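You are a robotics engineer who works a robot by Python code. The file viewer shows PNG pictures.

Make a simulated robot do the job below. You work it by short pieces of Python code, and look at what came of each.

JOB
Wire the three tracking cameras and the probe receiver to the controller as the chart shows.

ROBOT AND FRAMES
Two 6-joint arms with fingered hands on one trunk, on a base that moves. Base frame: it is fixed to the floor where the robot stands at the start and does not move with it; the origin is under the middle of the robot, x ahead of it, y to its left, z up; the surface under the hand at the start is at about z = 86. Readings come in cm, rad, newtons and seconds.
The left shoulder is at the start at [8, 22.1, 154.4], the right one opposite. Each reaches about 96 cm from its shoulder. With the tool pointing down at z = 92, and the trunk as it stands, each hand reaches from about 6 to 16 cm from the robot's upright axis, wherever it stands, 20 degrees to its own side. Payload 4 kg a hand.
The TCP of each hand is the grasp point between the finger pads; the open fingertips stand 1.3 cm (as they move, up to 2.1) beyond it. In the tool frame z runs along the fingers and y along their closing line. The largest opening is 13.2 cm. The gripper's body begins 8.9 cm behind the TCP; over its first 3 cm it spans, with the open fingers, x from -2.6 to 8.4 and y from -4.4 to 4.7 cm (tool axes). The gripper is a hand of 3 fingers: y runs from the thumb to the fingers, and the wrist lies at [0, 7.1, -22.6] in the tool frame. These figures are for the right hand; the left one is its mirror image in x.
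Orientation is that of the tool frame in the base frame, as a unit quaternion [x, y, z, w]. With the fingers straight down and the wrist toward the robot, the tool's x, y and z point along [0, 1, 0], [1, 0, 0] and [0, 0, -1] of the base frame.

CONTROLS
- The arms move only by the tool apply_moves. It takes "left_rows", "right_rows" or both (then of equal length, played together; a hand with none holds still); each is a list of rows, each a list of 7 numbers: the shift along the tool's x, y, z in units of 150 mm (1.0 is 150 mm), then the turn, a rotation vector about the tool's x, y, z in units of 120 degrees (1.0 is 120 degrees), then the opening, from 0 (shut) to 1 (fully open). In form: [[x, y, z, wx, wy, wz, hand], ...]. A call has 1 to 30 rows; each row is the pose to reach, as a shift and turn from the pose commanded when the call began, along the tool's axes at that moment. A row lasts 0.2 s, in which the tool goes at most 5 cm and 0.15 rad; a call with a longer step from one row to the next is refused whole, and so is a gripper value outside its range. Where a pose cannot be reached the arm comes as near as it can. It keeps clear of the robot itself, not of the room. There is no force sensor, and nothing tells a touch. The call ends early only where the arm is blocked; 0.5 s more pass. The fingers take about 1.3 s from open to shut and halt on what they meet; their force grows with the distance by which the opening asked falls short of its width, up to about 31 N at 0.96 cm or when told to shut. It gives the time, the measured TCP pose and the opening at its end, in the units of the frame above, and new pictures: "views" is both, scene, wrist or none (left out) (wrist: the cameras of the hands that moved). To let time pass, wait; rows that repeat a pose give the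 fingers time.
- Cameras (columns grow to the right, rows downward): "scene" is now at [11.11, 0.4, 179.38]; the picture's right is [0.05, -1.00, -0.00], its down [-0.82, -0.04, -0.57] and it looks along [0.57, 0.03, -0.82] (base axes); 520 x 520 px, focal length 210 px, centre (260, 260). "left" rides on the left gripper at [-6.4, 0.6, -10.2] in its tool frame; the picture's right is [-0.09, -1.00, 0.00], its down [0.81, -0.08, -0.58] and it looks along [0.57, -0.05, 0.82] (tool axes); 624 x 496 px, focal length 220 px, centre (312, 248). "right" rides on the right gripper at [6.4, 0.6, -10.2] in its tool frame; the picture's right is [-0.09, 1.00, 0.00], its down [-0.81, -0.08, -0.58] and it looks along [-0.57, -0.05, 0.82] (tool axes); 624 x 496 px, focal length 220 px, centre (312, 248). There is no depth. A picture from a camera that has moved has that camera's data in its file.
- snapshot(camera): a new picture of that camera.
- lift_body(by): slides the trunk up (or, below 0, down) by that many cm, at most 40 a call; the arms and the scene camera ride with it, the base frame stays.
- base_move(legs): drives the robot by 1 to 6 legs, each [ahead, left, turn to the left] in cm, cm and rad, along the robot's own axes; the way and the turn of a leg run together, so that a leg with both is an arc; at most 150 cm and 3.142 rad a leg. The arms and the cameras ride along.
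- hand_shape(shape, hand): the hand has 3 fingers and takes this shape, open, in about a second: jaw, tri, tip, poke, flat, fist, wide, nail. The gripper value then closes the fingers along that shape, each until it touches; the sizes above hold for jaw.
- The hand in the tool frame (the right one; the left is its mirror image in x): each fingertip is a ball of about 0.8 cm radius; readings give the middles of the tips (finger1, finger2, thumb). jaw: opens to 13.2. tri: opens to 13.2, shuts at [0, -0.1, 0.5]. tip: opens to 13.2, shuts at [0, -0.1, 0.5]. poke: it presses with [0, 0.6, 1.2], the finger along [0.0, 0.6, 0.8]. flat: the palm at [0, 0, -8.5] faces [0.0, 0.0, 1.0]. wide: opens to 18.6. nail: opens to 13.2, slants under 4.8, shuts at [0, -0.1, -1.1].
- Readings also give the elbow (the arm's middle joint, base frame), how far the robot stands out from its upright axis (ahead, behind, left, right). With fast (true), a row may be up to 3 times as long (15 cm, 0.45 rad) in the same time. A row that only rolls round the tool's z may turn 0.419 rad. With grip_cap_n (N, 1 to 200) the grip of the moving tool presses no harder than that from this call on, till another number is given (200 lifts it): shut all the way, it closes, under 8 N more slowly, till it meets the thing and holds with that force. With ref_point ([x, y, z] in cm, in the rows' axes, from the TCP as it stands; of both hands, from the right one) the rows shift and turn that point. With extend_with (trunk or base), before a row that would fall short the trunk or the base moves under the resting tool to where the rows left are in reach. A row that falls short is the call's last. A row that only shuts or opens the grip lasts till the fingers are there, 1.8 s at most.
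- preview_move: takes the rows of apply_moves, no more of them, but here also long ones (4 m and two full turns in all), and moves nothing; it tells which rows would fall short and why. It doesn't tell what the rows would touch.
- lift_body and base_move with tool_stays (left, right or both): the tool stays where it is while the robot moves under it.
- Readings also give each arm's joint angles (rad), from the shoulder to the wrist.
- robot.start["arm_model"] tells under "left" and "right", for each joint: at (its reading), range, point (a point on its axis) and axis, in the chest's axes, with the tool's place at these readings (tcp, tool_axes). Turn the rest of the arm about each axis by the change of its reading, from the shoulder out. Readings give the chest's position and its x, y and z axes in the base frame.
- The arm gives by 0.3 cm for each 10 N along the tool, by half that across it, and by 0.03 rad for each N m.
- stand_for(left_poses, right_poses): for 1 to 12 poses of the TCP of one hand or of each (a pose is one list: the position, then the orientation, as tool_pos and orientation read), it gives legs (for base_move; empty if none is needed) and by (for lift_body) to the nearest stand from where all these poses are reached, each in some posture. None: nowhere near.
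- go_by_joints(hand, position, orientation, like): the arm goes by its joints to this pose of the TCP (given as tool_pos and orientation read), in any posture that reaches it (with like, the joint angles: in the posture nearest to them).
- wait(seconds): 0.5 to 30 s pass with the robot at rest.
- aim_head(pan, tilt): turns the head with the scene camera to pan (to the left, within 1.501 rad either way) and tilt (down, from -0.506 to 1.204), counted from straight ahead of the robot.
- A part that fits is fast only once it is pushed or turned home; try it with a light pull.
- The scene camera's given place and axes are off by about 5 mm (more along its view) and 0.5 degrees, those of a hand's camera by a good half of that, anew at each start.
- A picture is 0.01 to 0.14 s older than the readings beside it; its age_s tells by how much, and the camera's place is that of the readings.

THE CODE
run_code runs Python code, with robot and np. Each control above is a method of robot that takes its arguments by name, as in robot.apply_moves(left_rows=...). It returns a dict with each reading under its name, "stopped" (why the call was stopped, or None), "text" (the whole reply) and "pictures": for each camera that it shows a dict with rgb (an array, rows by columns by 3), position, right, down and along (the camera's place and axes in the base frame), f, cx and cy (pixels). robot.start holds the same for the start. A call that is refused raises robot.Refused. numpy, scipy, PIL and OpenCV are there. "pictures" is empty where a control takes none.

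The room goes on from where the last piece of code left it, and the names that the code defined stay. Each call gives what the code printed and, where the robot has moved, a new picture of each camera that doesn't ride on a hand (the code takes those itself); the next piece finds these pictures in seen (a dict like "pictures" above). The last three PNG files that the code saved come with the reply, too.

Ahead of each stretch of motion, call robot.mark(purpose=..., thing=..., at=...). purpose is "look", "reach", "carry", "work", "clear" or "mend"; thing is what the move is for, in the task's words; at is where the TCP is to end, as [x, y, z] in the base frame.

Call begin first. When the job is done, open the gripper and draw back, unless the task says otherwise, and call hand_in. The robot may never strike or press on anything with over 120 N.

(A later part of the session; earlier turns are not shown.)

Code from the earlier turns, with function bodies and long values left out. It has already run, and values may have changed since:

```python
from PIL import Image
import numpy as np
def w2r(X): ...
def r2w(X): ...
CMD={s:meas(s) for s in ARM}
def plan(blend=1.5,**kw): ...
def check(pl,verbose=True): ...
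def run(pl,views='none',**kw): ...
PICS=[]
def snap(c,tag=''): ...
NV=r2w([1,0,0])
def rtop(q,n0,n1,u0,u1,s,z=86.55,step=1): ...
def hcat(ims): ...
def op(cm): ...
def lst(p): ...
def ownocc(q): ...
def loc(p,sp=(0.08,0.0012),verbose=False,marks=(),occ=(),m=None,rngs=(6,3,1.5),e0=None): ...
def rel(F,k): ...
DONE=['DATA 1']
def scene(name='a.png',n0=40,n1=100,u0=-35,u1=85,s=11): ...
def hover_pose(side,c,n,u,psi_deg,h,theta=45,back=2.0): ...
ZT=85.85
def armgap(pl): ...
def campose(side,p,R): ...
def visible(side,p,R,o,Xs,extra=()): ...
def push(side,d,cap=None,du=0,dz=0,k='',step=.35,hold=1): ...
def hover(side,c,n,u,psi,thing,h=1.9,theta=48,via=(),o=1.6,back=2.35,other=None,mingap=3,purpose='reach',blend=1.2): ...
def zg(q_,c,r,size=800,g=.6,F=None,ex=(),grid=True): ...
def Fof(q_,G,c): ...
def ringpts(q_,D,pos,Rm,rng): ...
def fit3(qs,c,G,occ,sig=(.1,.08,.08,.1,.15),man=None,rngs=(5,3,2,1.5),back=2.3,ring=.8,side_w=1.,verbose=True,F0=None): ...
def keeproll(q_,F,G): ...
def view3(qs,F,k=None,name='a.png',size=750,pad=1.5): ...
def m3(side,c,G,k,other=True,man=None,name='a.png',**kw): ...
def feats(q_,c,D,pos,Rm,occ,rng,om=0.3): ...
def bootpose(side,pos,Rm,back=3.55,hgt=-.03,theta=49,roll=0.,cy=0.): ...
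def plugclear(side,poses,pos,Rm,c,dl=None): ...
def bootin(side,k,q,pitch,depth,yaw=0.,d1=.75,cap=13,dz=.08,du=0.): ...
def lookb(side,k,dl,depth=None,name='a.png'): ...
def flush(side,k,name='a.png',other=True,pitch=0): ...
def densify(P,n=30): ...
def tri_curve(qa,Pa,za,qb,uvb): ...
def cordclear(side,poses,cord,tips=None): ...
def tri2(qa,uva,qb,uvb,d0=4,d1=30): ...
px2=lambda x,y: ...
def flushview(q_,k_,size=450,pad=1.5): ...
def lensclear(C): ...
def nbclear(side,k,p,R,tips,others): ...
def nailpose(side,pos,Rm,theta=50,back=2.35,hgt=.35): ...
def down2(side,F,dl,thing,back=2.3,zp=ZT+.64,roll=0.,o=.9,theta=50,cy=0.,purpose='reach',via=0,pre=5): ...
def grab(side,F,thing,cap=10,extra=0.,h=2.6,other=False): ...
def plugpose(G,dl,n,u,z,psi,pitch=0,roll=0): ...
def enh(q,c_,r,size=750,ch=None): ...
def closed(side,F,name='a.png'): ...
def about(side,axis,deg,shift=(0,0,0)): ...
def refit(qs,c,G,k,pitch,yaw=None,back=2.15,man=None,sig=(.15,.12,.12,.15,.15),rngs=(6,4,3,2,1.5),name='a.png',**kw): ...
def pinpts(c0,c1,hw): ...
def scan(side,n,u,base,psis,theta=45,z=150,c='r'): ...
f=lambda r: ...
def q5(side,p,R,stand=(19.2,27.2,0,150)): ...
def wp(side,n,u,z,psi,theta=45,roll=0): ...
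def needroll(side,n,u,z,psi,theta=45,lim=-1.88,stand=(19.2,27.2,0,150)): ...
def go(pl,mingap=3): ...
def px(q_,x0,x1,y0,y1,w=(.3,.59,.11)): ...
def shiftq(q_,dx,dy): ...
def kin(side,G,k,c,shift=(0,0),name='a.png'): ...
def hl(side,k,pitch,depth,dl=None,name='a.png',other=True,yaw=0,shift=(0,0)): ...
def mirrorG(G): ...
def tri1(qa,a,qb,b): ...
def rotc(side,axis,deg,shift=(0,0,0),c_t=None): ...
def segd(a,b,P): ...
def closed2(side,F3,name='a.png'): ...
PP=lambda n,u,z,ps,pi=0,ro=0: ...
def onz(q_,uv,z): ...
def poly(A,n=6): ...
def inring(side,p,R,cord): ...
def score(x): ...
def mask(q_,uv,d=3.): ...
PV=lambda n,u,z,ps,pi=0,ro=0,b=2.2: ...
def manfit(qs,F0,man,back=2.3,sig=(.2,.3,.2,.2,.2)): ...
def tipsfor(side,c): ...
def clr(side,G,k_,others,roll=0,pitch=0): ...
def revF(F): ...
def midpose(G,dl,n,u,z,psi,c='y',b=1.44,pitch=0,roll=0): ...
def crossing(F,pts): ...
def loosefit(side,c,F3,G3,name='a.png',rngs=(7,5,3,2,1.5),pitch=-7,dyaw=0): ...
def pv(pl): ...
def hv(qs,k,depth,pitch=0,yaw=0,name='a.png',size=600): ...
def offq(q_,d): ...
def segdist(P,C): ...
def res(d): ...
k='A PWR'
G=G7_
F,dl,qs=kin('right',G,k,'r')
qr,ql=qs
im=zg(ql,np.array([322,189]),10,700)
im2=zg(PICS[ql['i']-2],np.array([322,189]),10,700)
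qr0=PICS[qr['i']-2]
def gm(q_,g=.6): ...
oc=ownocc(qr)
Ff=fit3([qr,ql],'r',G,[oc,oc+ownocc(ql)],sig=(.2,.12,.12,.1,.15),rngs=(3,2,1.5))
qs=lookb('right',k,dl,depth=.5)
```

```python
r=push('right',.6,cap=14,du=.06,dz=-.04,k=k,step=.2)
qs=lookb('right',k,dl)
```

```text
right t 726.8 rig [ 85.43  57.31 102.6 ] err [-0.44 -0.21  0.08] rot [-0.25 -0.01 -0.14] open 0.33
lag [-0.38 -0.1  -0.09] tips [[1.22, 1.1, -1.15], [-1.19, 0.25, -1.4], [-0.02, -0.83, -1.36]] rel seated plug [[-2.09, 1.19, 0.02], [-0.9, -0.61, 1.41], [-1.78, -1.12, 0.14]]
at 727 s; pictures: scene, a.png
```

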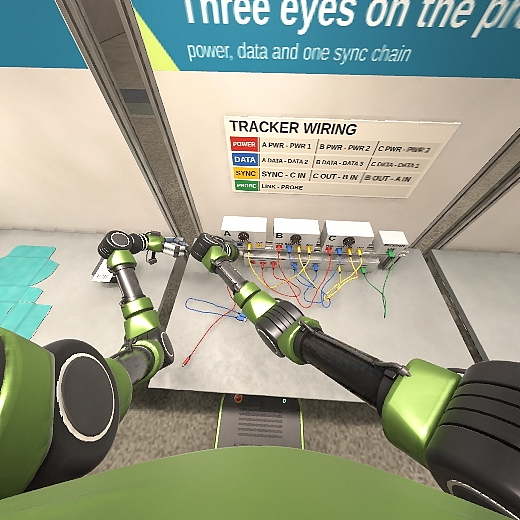

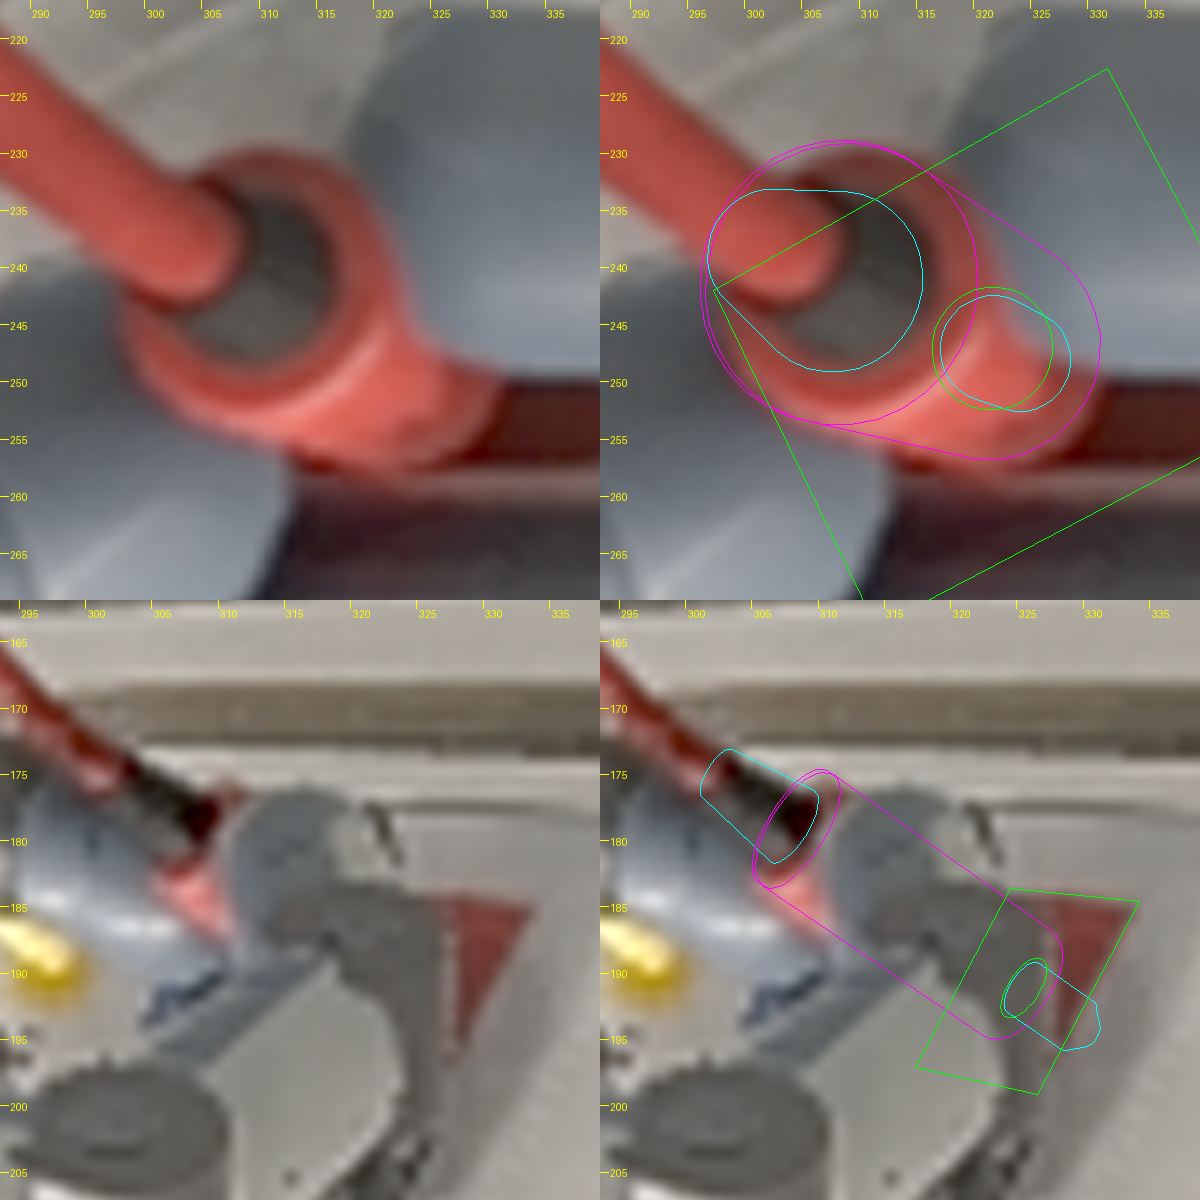

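```python
r=push('right',.2,k=k,step=.2)
qs=lookb('right',k,dl)
```

```text
right t 727.2 rig [ 85.46  57.32 102.59] err [-0.61 -0.2   0.07] rot [-0.27 -0.18 -0.08] open 0.34
lag [-0.58 -0.09 -0.1 ] tips [[1.22, 1.1, -1.15], [-1.17, 0.22, -1.45], [-0.02, -0.83, -1.36]] rel seated plug [[-2.1, 1.19, 0.01], [-0.96, -0.63, 1.41], [-1.78, -1.12, 0.13]]
at 727 s; pictures: scene, a.png
```

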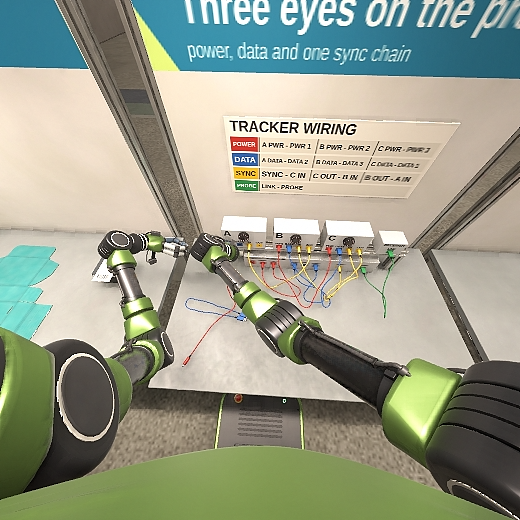

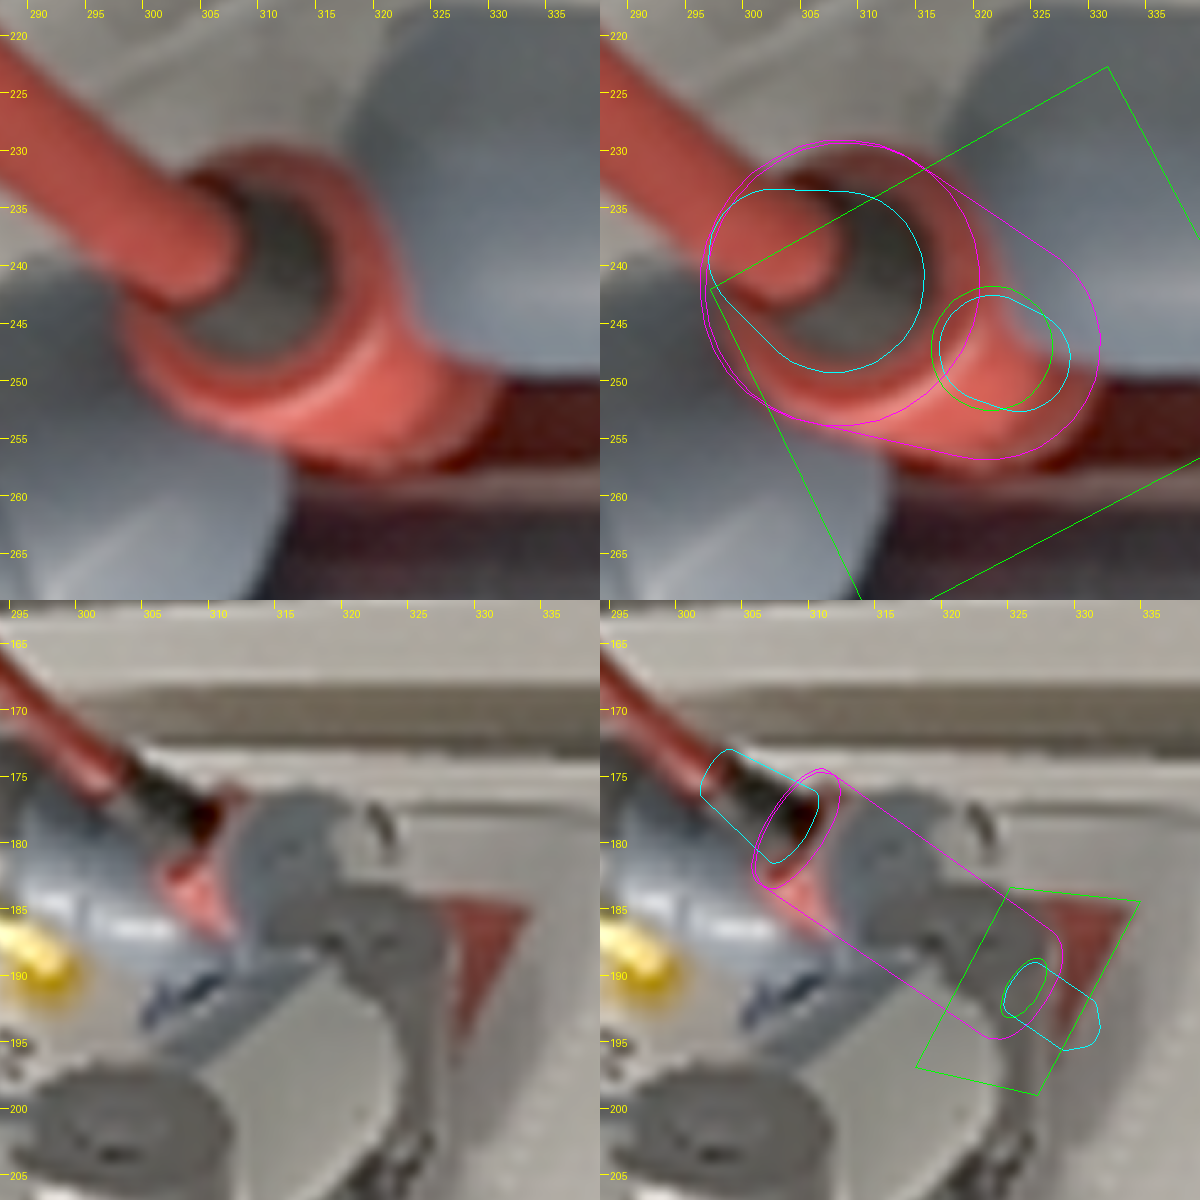

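```python
r=push('right',-.9,cap=9,k=k,du=-.08)
qs=lookb('right',k,dl,name='b.png')
p0,R0=CMD['right']; pe=p0-NV*1.0-R0[:,2]*3.5
robot.mark(purpose='clear',thing='plug in A PWR',at=lst(pe))
run({'right':[(p0,R0,op(.6)),(p0-NV*.05,R0,op(1.15)),(p0-NV*.3-R0[:,2]*.5,R0,op(1.3)),(p0-NV*.7-R0[:,2]*1.8,R0,op(1.4)),(pe,R0,op(1.5))]})
ql=loc(snap('left'),sp=(.15,.002)); qr=loc(snap('right'),sp=(.15,.002))
hcat([flushview(ql,'A PWR'),flushview(qr,'A PWR')]).save('a.png')
q=scene('c.png',32,92,20,90,14)
```

```text
right t 728.6 rig [ 85.28  57.27 102.56] err [ 0.11 -0.18  0.04] rot [-0.13 -0.26 -0.42] open 0.3
lag [ 0.15 -0.06 -0.07] tips [[1.18, 1.19, -1.18], [-1.26, 0.62, -1.19], [0.0, -1.0, -1.12]] rel seated plug [[-2.23, 1.21, 0.12], [-0.8, -0.33, 1.48], [-1.83, -1.29, -0.08]]
right t 730.7 rig [ 81.48  56.77 104.97] err [-0.11 -0.27  0.12] rot [-0.04 -0.12 -0.33] open 1.45
at 731 s; pictures: scene, b.png, a.png, c.png
```

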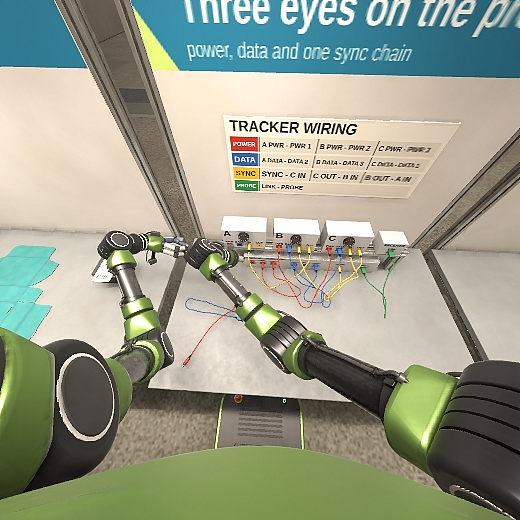

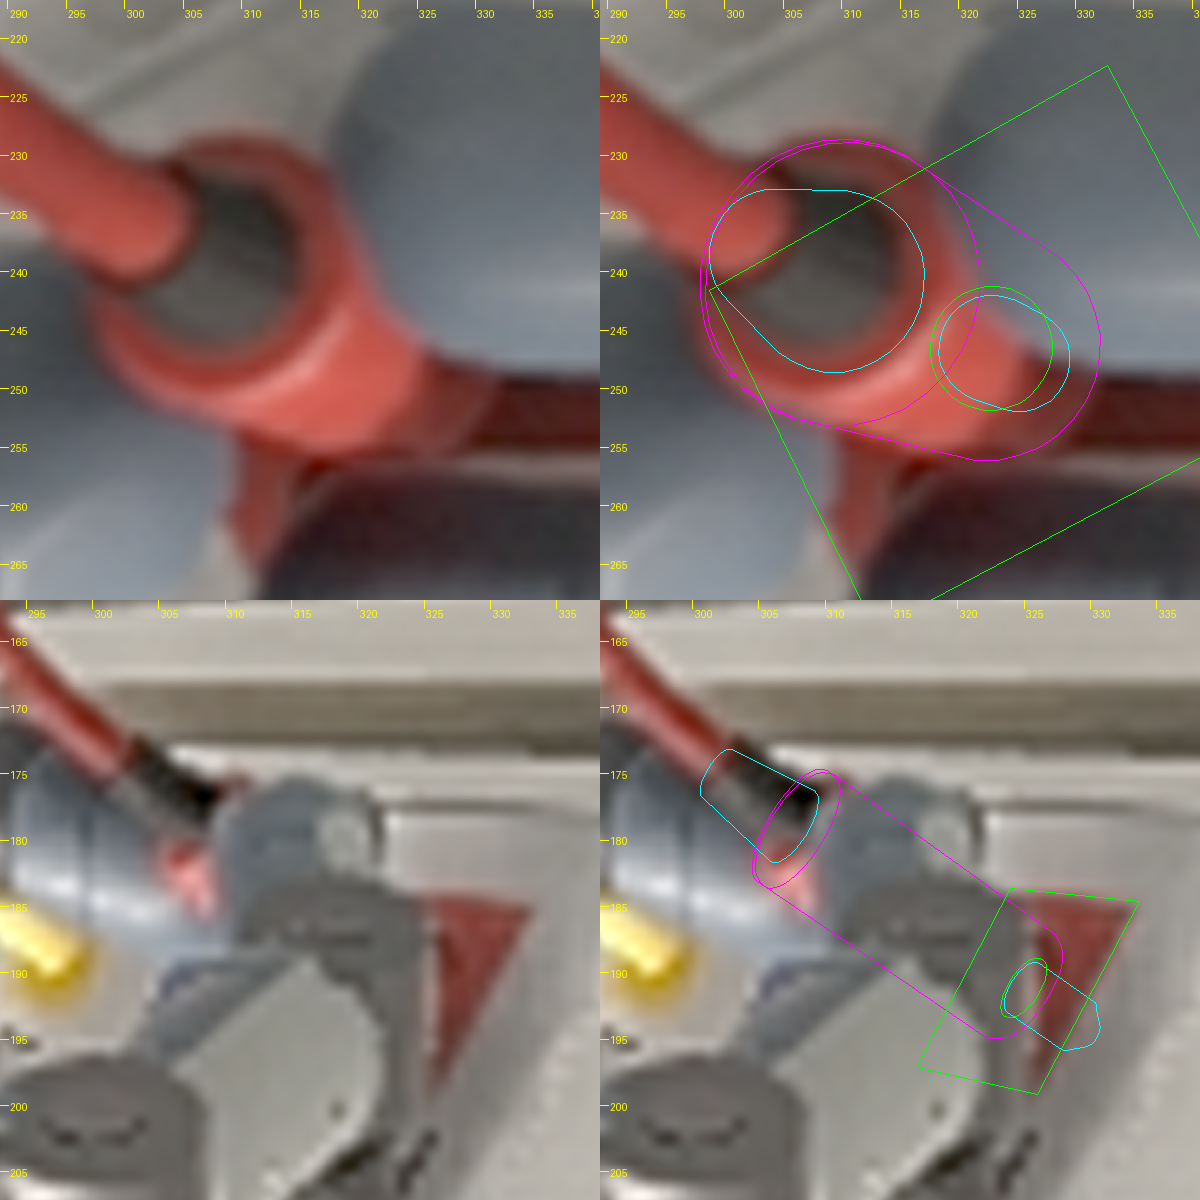

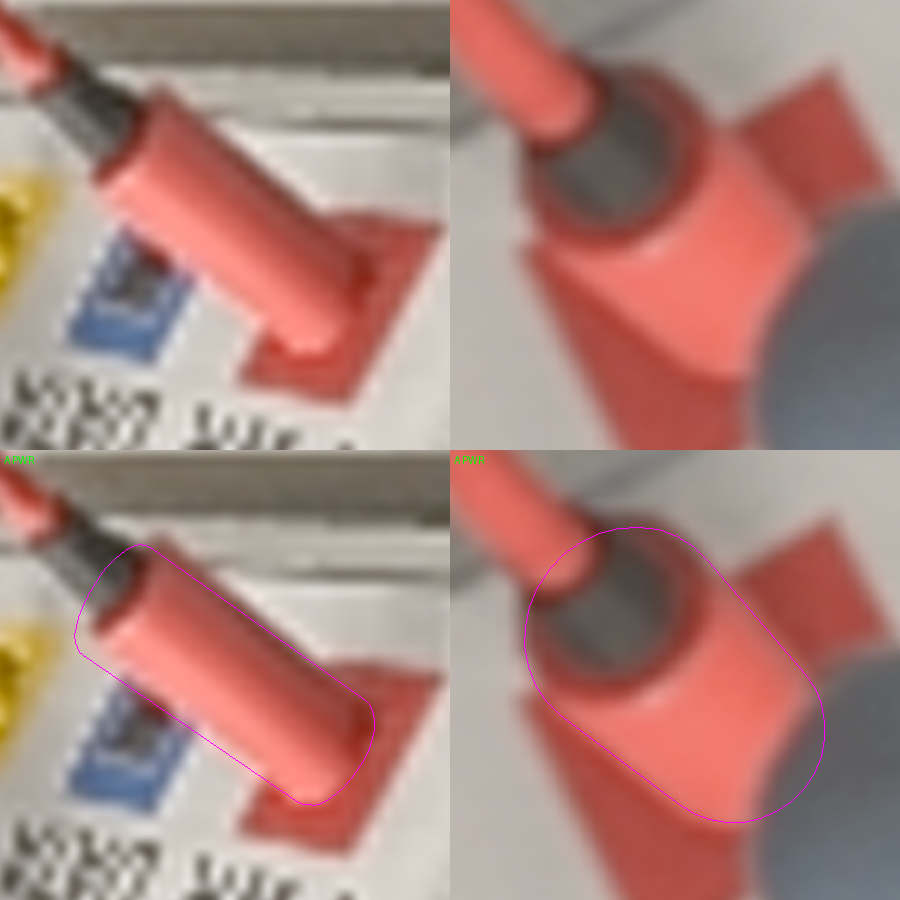

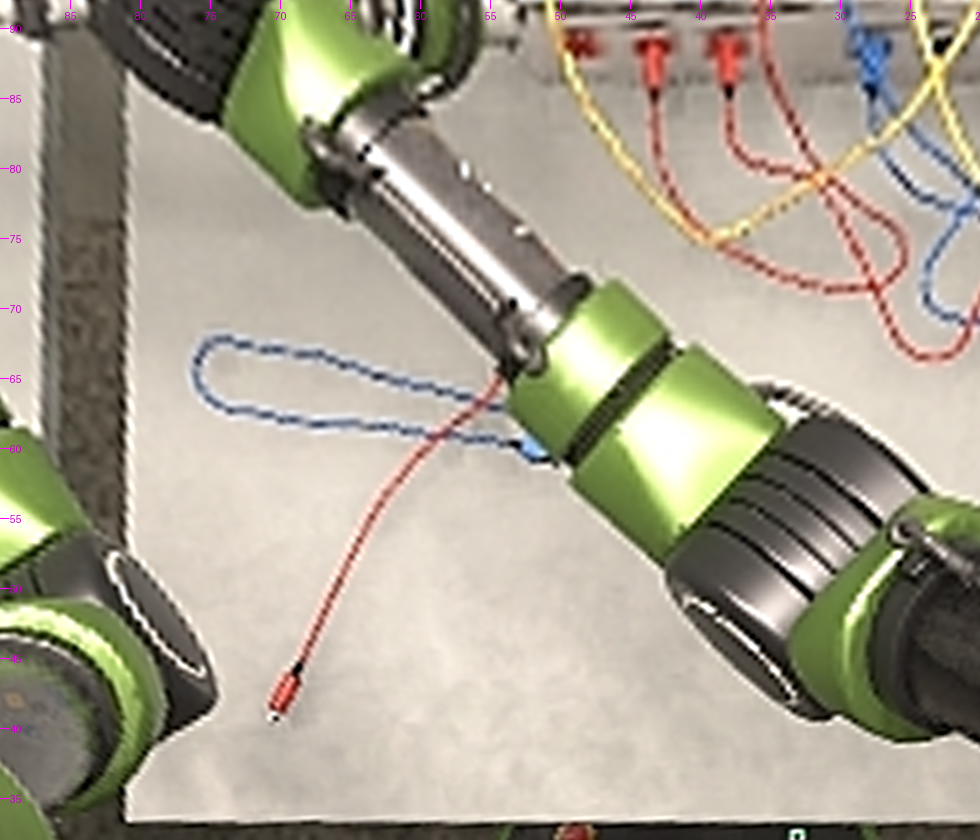

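```python
DONE.append('A PWR'); k='PWR 1'; thing='other plug of the last red cord (A PWR-PWR 1)'
p0,R0=CMD['right']
ph,Rh=hover_pose('right','r',42.5,69.6,158,2.5,theta=44,back=2.3)
via=[(p0-R0[:,2]*3+[0,0,1],R0,op(1.6),.8),(*wp('right',70,60,108,25,45),op(1.6),1),(*wp('right',52,68,99,110,45),op(1.6),1)]
wR=via+[(ph+[0,0,1.5],Rh,op(1.6),.9),(ph,Rh,op(1.6),.5)]
X=r2w([63,74,86.9])
for obs in [(62,86,96,-70,55),(58,85,95,-50,55),(56,84,95,-40,55),(55,83,95,-30,55),(60,86,96,-55,55),(72,84,97,-80,60)]:
    wL=[(*wp('left',74,80,108,-75,60),op(1.6),1),(*wp('left',*obs),op(1.6),1)]
    pl=plan(blend=2,right=wR,left=wL); po=wp('left',*obs); qc=campose('left',*po); d=w2r(qc['position'])-w2r(X)
    print(obs,check(pl,False),armgap(pl),w2r(qc['position']).round(1),'dist',np.linalg.norm(d).round(1),'az',np.degrees(np.arctan2(d[1],d[0])).round(0),'el',np.degrees(np.arcsin(d[2]/np.linalg.norm(d))).round(0),visible('left',*po,1.6,[X]))
check(pl)
```

```text
(62, 86, 96, -70, 55) True 8.2 [54.8 94.8 97.1] dist 24.5 az 112.0 el 24.0 ([[284.0, 137.0]], [73.9])
(58, 85, 95, -50, 55) True 8.2 [48.2 90.8 96.1] dist 24.1 az 131.0 el 22.0 ([[279.0, 146.0]], [65.8])
(56, 84, 95, -40, 55) True 8.2 [45.4 88.  96.1] dist 24.3 az 142.0 el 22.0 ([[279.0, 147.0]], [64.8])
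(55, 83, 95, -30, 55) True 7.8 [43.9 85.1 96.1] dist 23.9 az 150.0 el 22.0 ([[274.0, 142.0]], [70.1])
(60, 86, 96, -55, 55) True 8.2 [50.8 92.6 97.1] dist 24.5 az 123.0 el 25.0 ([[273.0, 129.0]], [82.5])
left rows 24 min margin [ 1.08  1.45  0.95  1.99  0.54 -0.  ] max step 0.04 end q [ 0.79  0.36  0.    1.22  0.87 -1.37 -3.01]
(72, 84, 97, -80, 60) False 7.9 [66.4 93.9 97.1] dist 22.7 az 80.0 el 27.0 ([[215.0, 29.0]], [184.2])
right rows 24 min margin [0.86 1.25 0.76 2.08 0.11 0.25] max step 0.15 end q [-1.    0.25  0.    1.26  0.52 -0.95 -2.75]
left rows 24 min margin [ 1.08  1.45  0.95  1.99  0.54 -0.  ] max step 0.04 end q [ 0.79  0.36  0.    1.22  0.87 -1.37 -3.01]
at 731 s; pictures: none, as the robot has not moved
```

```python
wL=[(*wp('left',74,81,108,-72,60),op(1.6),1),(*wp('left',56,84,95,-40,55),op(1.6),1)]
F,dl,q=hover('right','r',42.5,69.6,158,thing,h=2.5,theta=44,via=via,back=2.3,other={'left':wL},blend=2)
ql=loc(snap('left'),sp=(.15,.002),verbose=True)
hcat([Image.fromarray(ql['rgb']).resize((880,700)),rtop(ql,52,76,50,80,29,z=ZT+.25,step=2)]).save('b.png')
```

```text
('max n', [82.5, 73.8, 67.5, 64.8, 62.0, 58.7, 55.1, 51.6], 'min z', [18.69, 21.02, 18.98, 16.53, 14.07, 11.36, 7.75, 4.01])
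right rows 24 min margin [0.86 1.25 0.76 2.08 0.11 0.25] max step 0.15 end q [-1.    0.25  0.    1.26  0.52 -0.95 -2.75]
left rows 24 min margin [0.77 0.9  0.66 2.08 0.56 0.32] max step 0.04 end q [ 1.1  -0.25  0.    1.9   0.67 -1.13 -2.68]
arm gap 8.2
right t 736.6 rig [42.72 70.13 88.89] err [ 0.16  0.22 -0.08] rot [-0.13 -0.21 -0.36] open 1.54
left t 736.6 rig [56.94 83.47 94.92] err [ 0.03 -0.18 -0.08] rot [-0.18 -0.36  0.03] open 1.54
loc right 608 0 pts 0 e [0. 0. 0.] [0. 0. 0.] sd [0.15 0.15 0.15] bias 0.0 rms 0.0
true-cmd [ 0.32  0.07 -0.06]
r mid [42.79 69.34 86.42] ypr [151.8  -0.6  -0. ] sd [0.02 0.02 0.01] [0.2 0.2 0.1] n [139] rms 0.22 bias [-0.1  -0.16] bw 0.75
[[-2.21, 1.3, 2.79], [-0.5, 0.35, 4.39], [-2.26, -2.22, 2.52]]
loc left 609 8 pts 90 e [ 0.05 -0.01 -0.05] [-0.07  0.11  0.06] sd [0.088 0.073 0.099] bias 0.05 rms 0.37
at 737 s; pictures: scene, a.png, b.png
```

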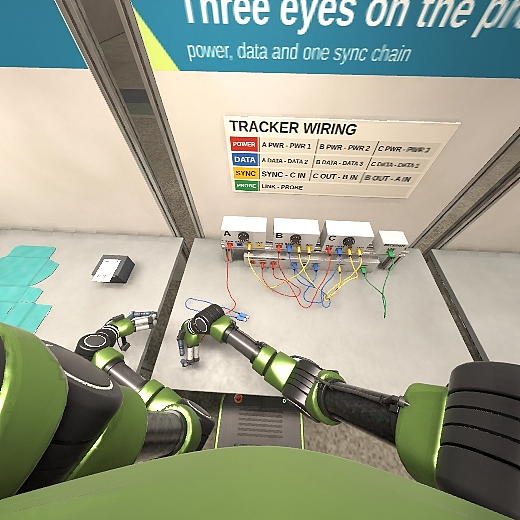

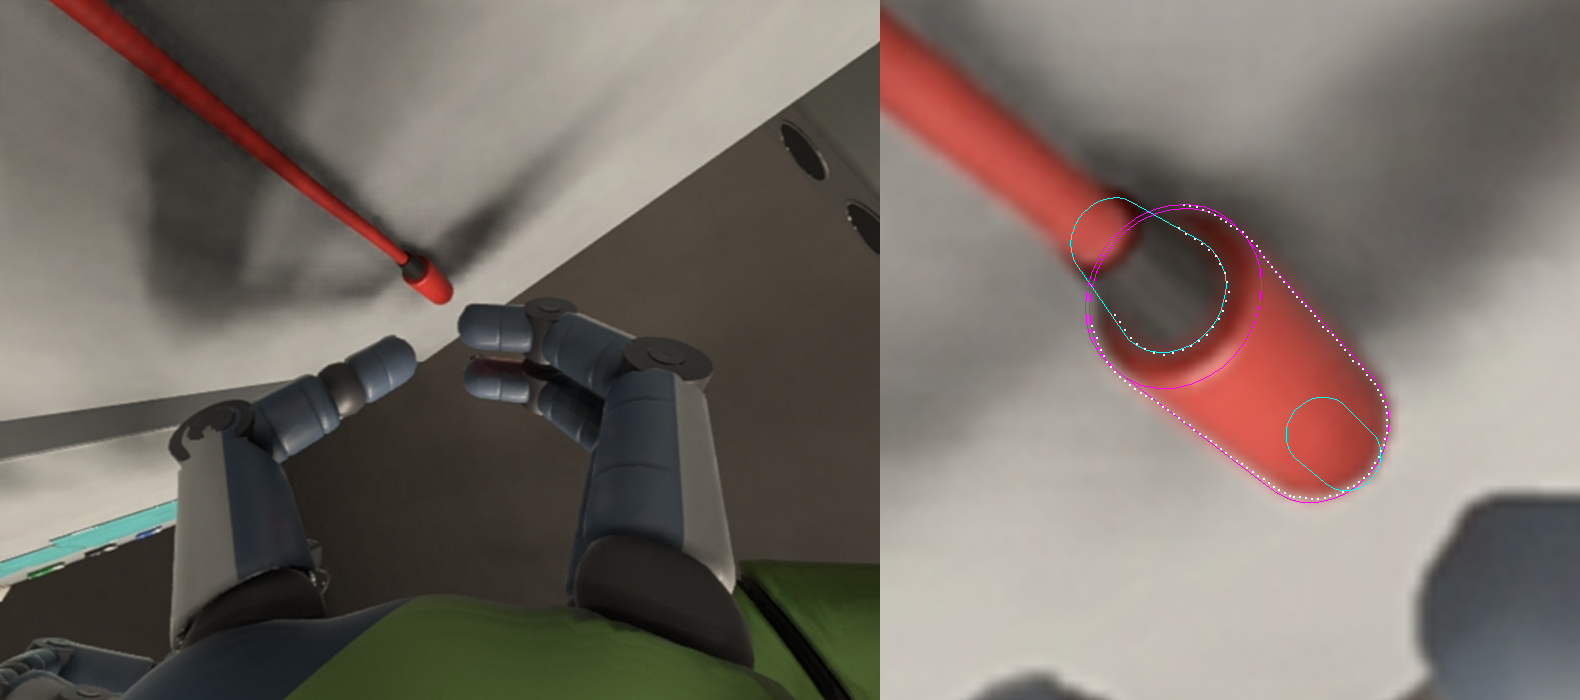

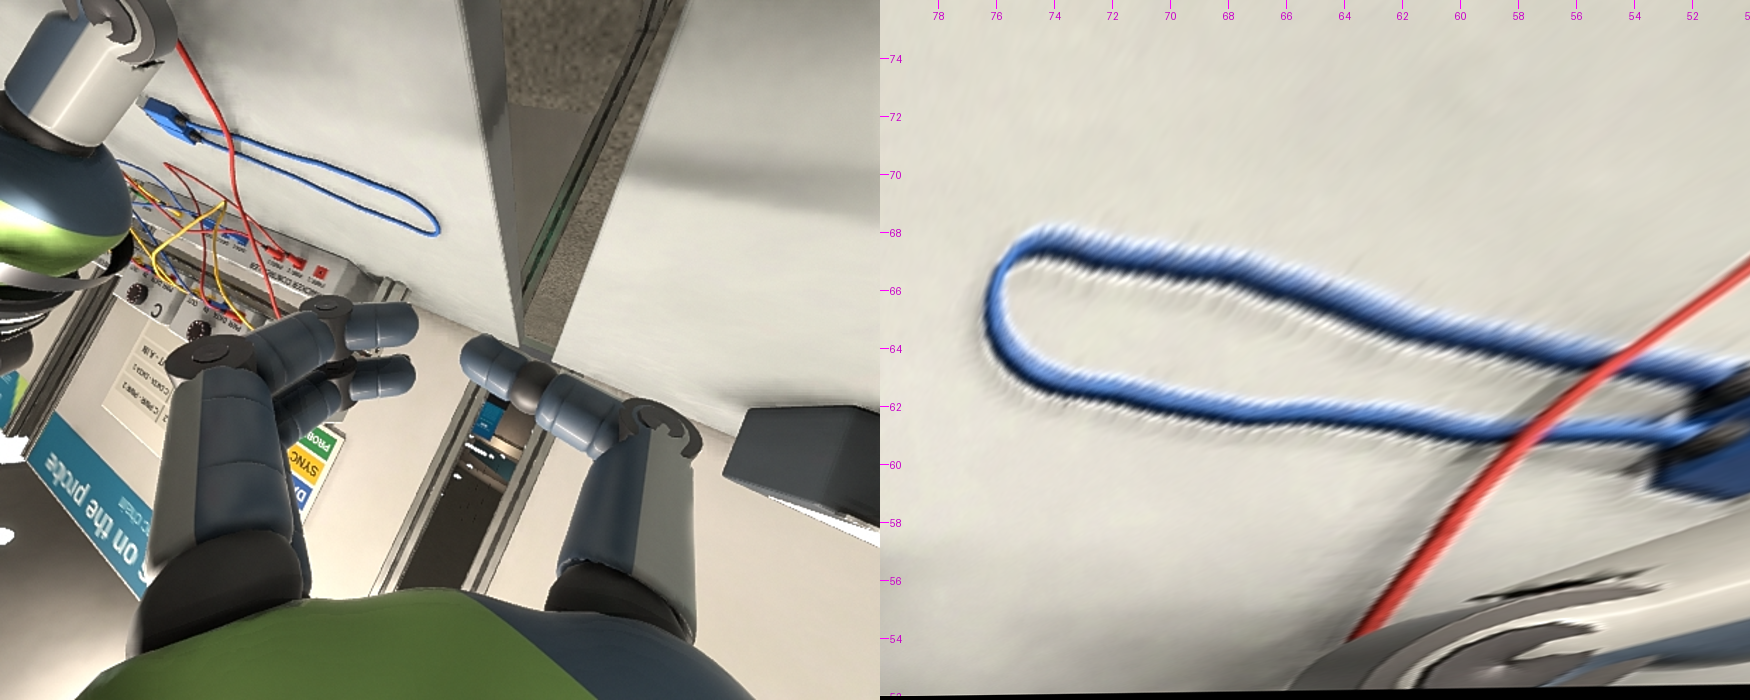

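```python
q1,F1=down2('right',F,dl,thing,back=2.25,zp=ZT+.7,o=1.1,theta=44,pre=-6,roll=-4,cy=.05)
```

```text
right t 738.3 rig [42.54 69.78 86.41] err [0.05 0.23 0.02] rot [-0.06 -0.31 -0.44] open 1.11
r mid [42.69 69.44 86.43] ypr [153.2  -0.1  -0. ] sd [0.04 0.03 0.01] [0.3 0.2 0.1] n [91] rms 0.22 bias [-0.1  -0.01] bw 0.77
tips [[1.2, 1.27, -1.12], [-1.22, 1.42, -1.09], [0.07, -1.28, -1.33]] rel plug [[-2.34, 1.48, 0.53], [-0.68, 0.51, 2.0], [-2.43, -1.35, 0.35]] true-cmd [0.21 0.1  0.22] was [ 0.32  0.07 -0.06]
at 738 s; pictures: scene, a.png
```

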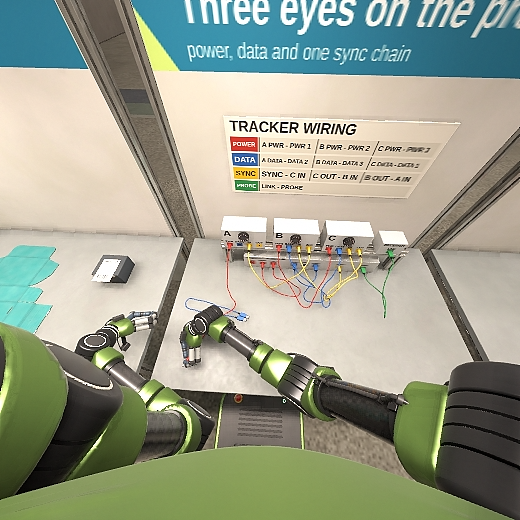

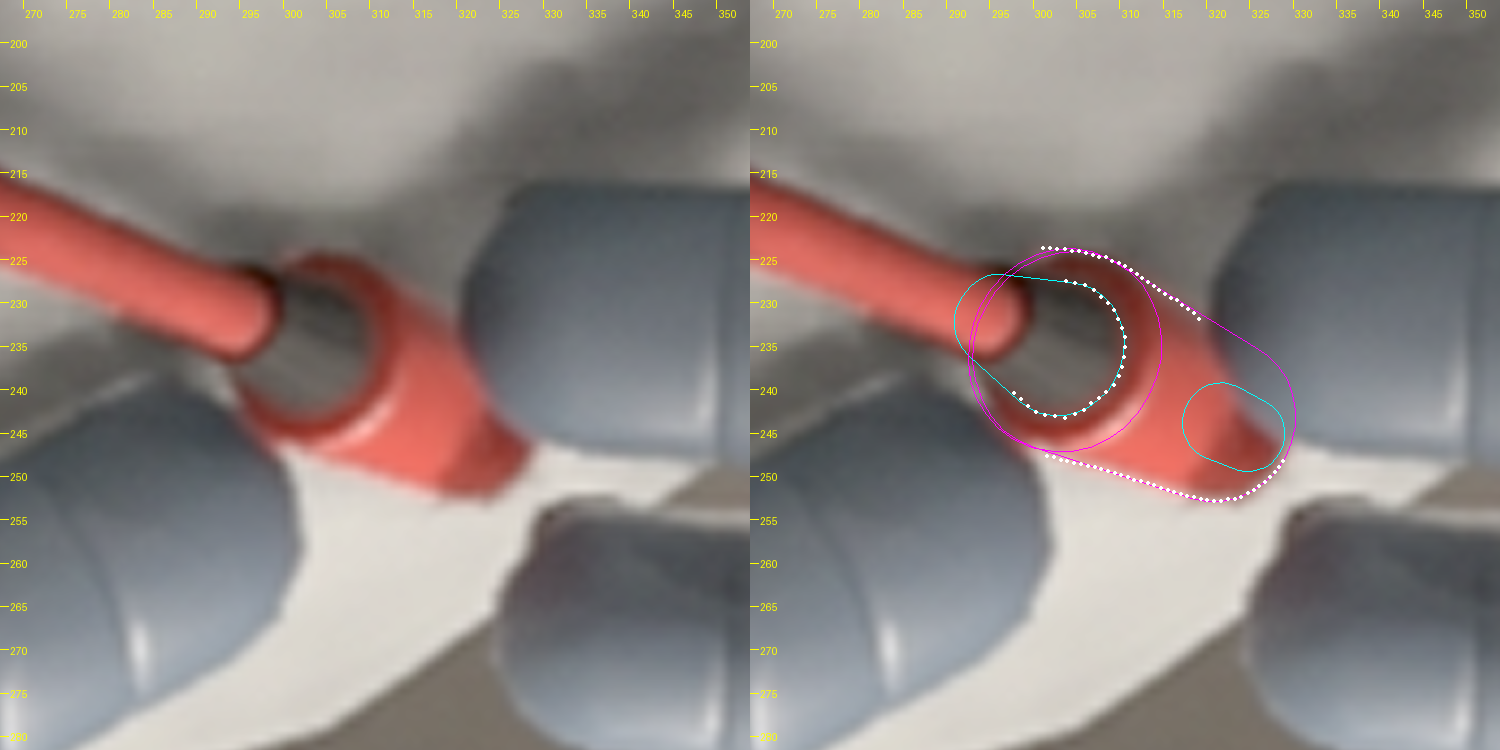

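```python
p0,R0=CMD['right']; p1=p0-F1['R'][:,1]*.08+F1['R'][:,0]*.02+[0,0,-.24]
robot.mark(purpose='reach',thing=thing,at=lst(p1))
run({'right':[(p1,R0,op(1.1)),(p1,R0,0.)]},grip_cap_n=5)
qc,Fc,G=closed('right',F1)
```

```text
right t 739.6 rig [42.67 69.89 86.45] err [0.16 0.27 0.3 ] rot [-0.05 -0.42 -0.63] open 0.31
r mid [42.93 69.31 86.36] ypr [151.4  -0.4   0. ] sd [0.05 0.05 0.02] [0.4 0.4 0.1] n [62] rms 0.22 bias [-0.1  -0.07] bw 0.73
closed [[1.2, 1.27, -1.12], [-1.17, 0.61, -1.15], [0.04, -0.87, -1.3]] [[-2.29, 1.24, 0.34], [-0.89, -0.39, 1.53], [-2.14, -1.23, 0.29]] [ 2.21 -0.06 -0.15] yaw,pitch,roll [-6.2  1.2 -3.8] true-cmd [0.45 0.11 0.19]
at 740 s; pictures: scene, a.png
```

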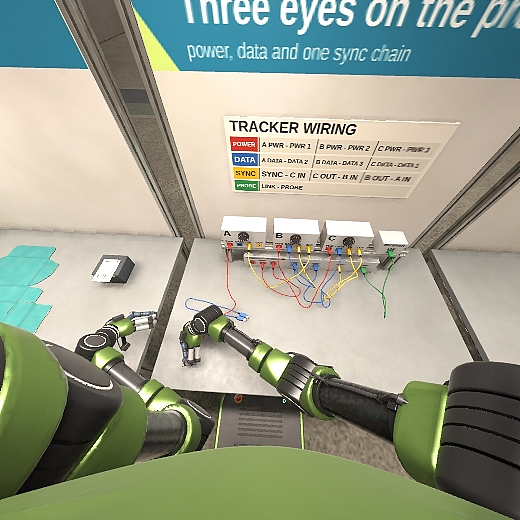

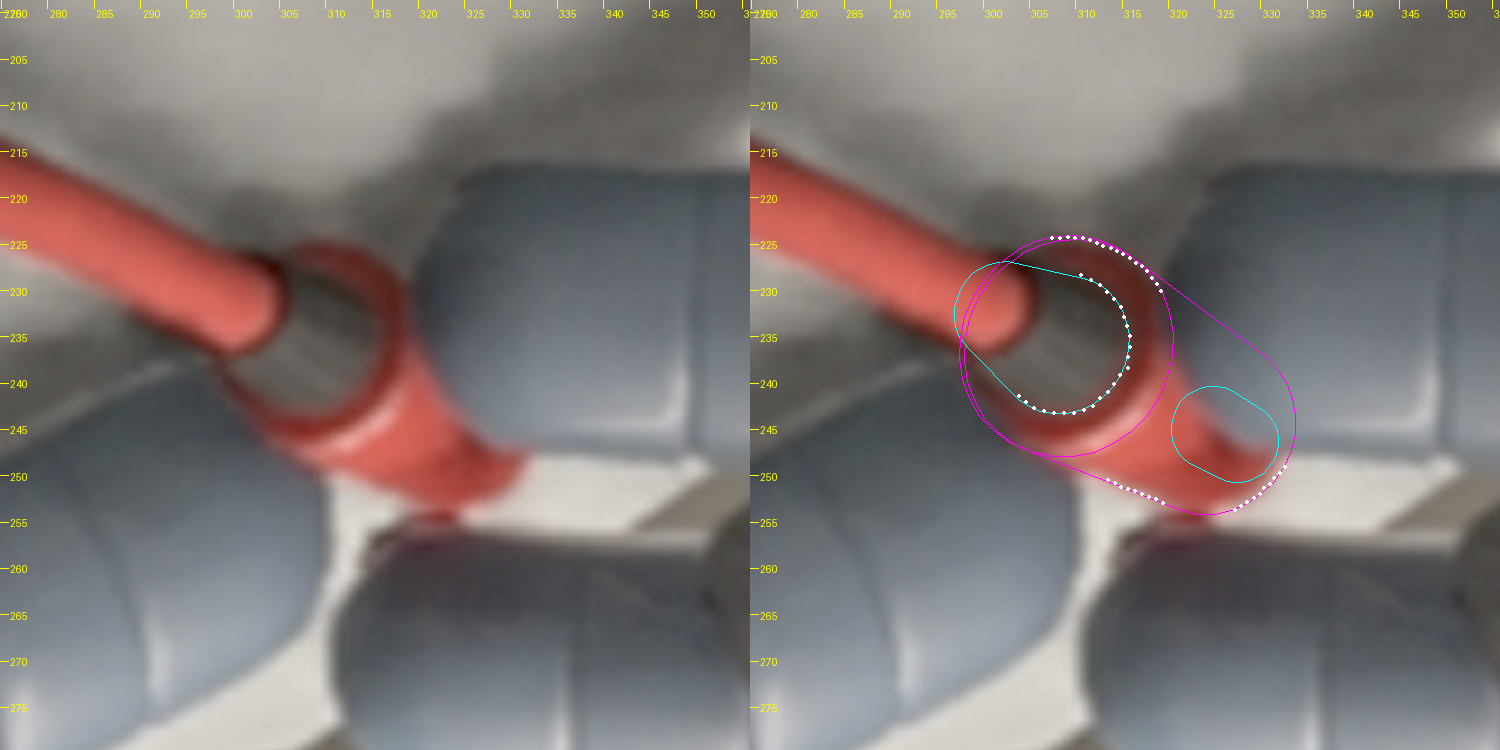

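```python
dl0=(r2w([.2,-.1,-.08]),dl[1])
p0,R0=CMD['right']
w=[(p0+[0,0,.9],R0,0.,.3),(*midpose(G,dl0,47,71,ZT+4,140,'r',b=2.25),0.,1),(*midpose(G,dl0,59.5,74,ZT+4,113,'r',b=2.25),0.,1),(*midpose(G,dl0,62.9,74.4,ZT+2.6,105,'r',b=2.25),0.,.8),(*midpose(G,dl0,62.9,74.4,ZT+1.45,105,'r',b=2.25),0.,.4)]
pl=plan(blend=1.2,right=w); ok=check(pl); g=armgap(pl); print(ok,g,len(pl['right']),pv(pl))
if ok and g>3:
    robot.mark(purpose='carry',thing=thing+': onto the blue cord for a deeper grip',at=lst(w[-1][0]))
    r=run(pl,grip_cap_n=8)
    F3,G3,dl3,qs=m3('right','r',G,None)
    hcat([Image.fromarray(q_['rgb']).resize((880,700)) for q_ in qs]).save('b.png')
```

```text
right rows 9 min margin [0.86 1.45 0.68 2.35 1.06 0.25] max step 0.15 end q [-0.87  0.57  0.    0.72  0.02 -0.62 -1.88]
True 6.2 9 every row is in reach
right t 742.1 rig [62.97 75.53 87.4 ] err [ 0.14 -0.02  0.03] rot [-0.15 -0.37 -0.26] open 0.01
pivot shift [-0.41  0.18 -0.13] yaw,pitch [ 93.9 -21. ] tip sd [0.014 0.087 0.036] n [17, 42] rms 0.54
front face from pinch [ 2.3  -0.19 -1.09] yaw,pitch,roll [-18.6 -19.   -5.8] tips rel [[-2.78, 0.52, 0.18], [-1.73, -0.51, 2.0], [-2.2, -1.61, 0.45]]
true-cmd [ 0.35 -0.33  0.02] tips [[1.15, 0.95, -1.06], [-1.17, 0.61, -1.15], [0.01, -0.91, -1.23]]
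at 742 s; pictures: scene, a.png, b.png
```

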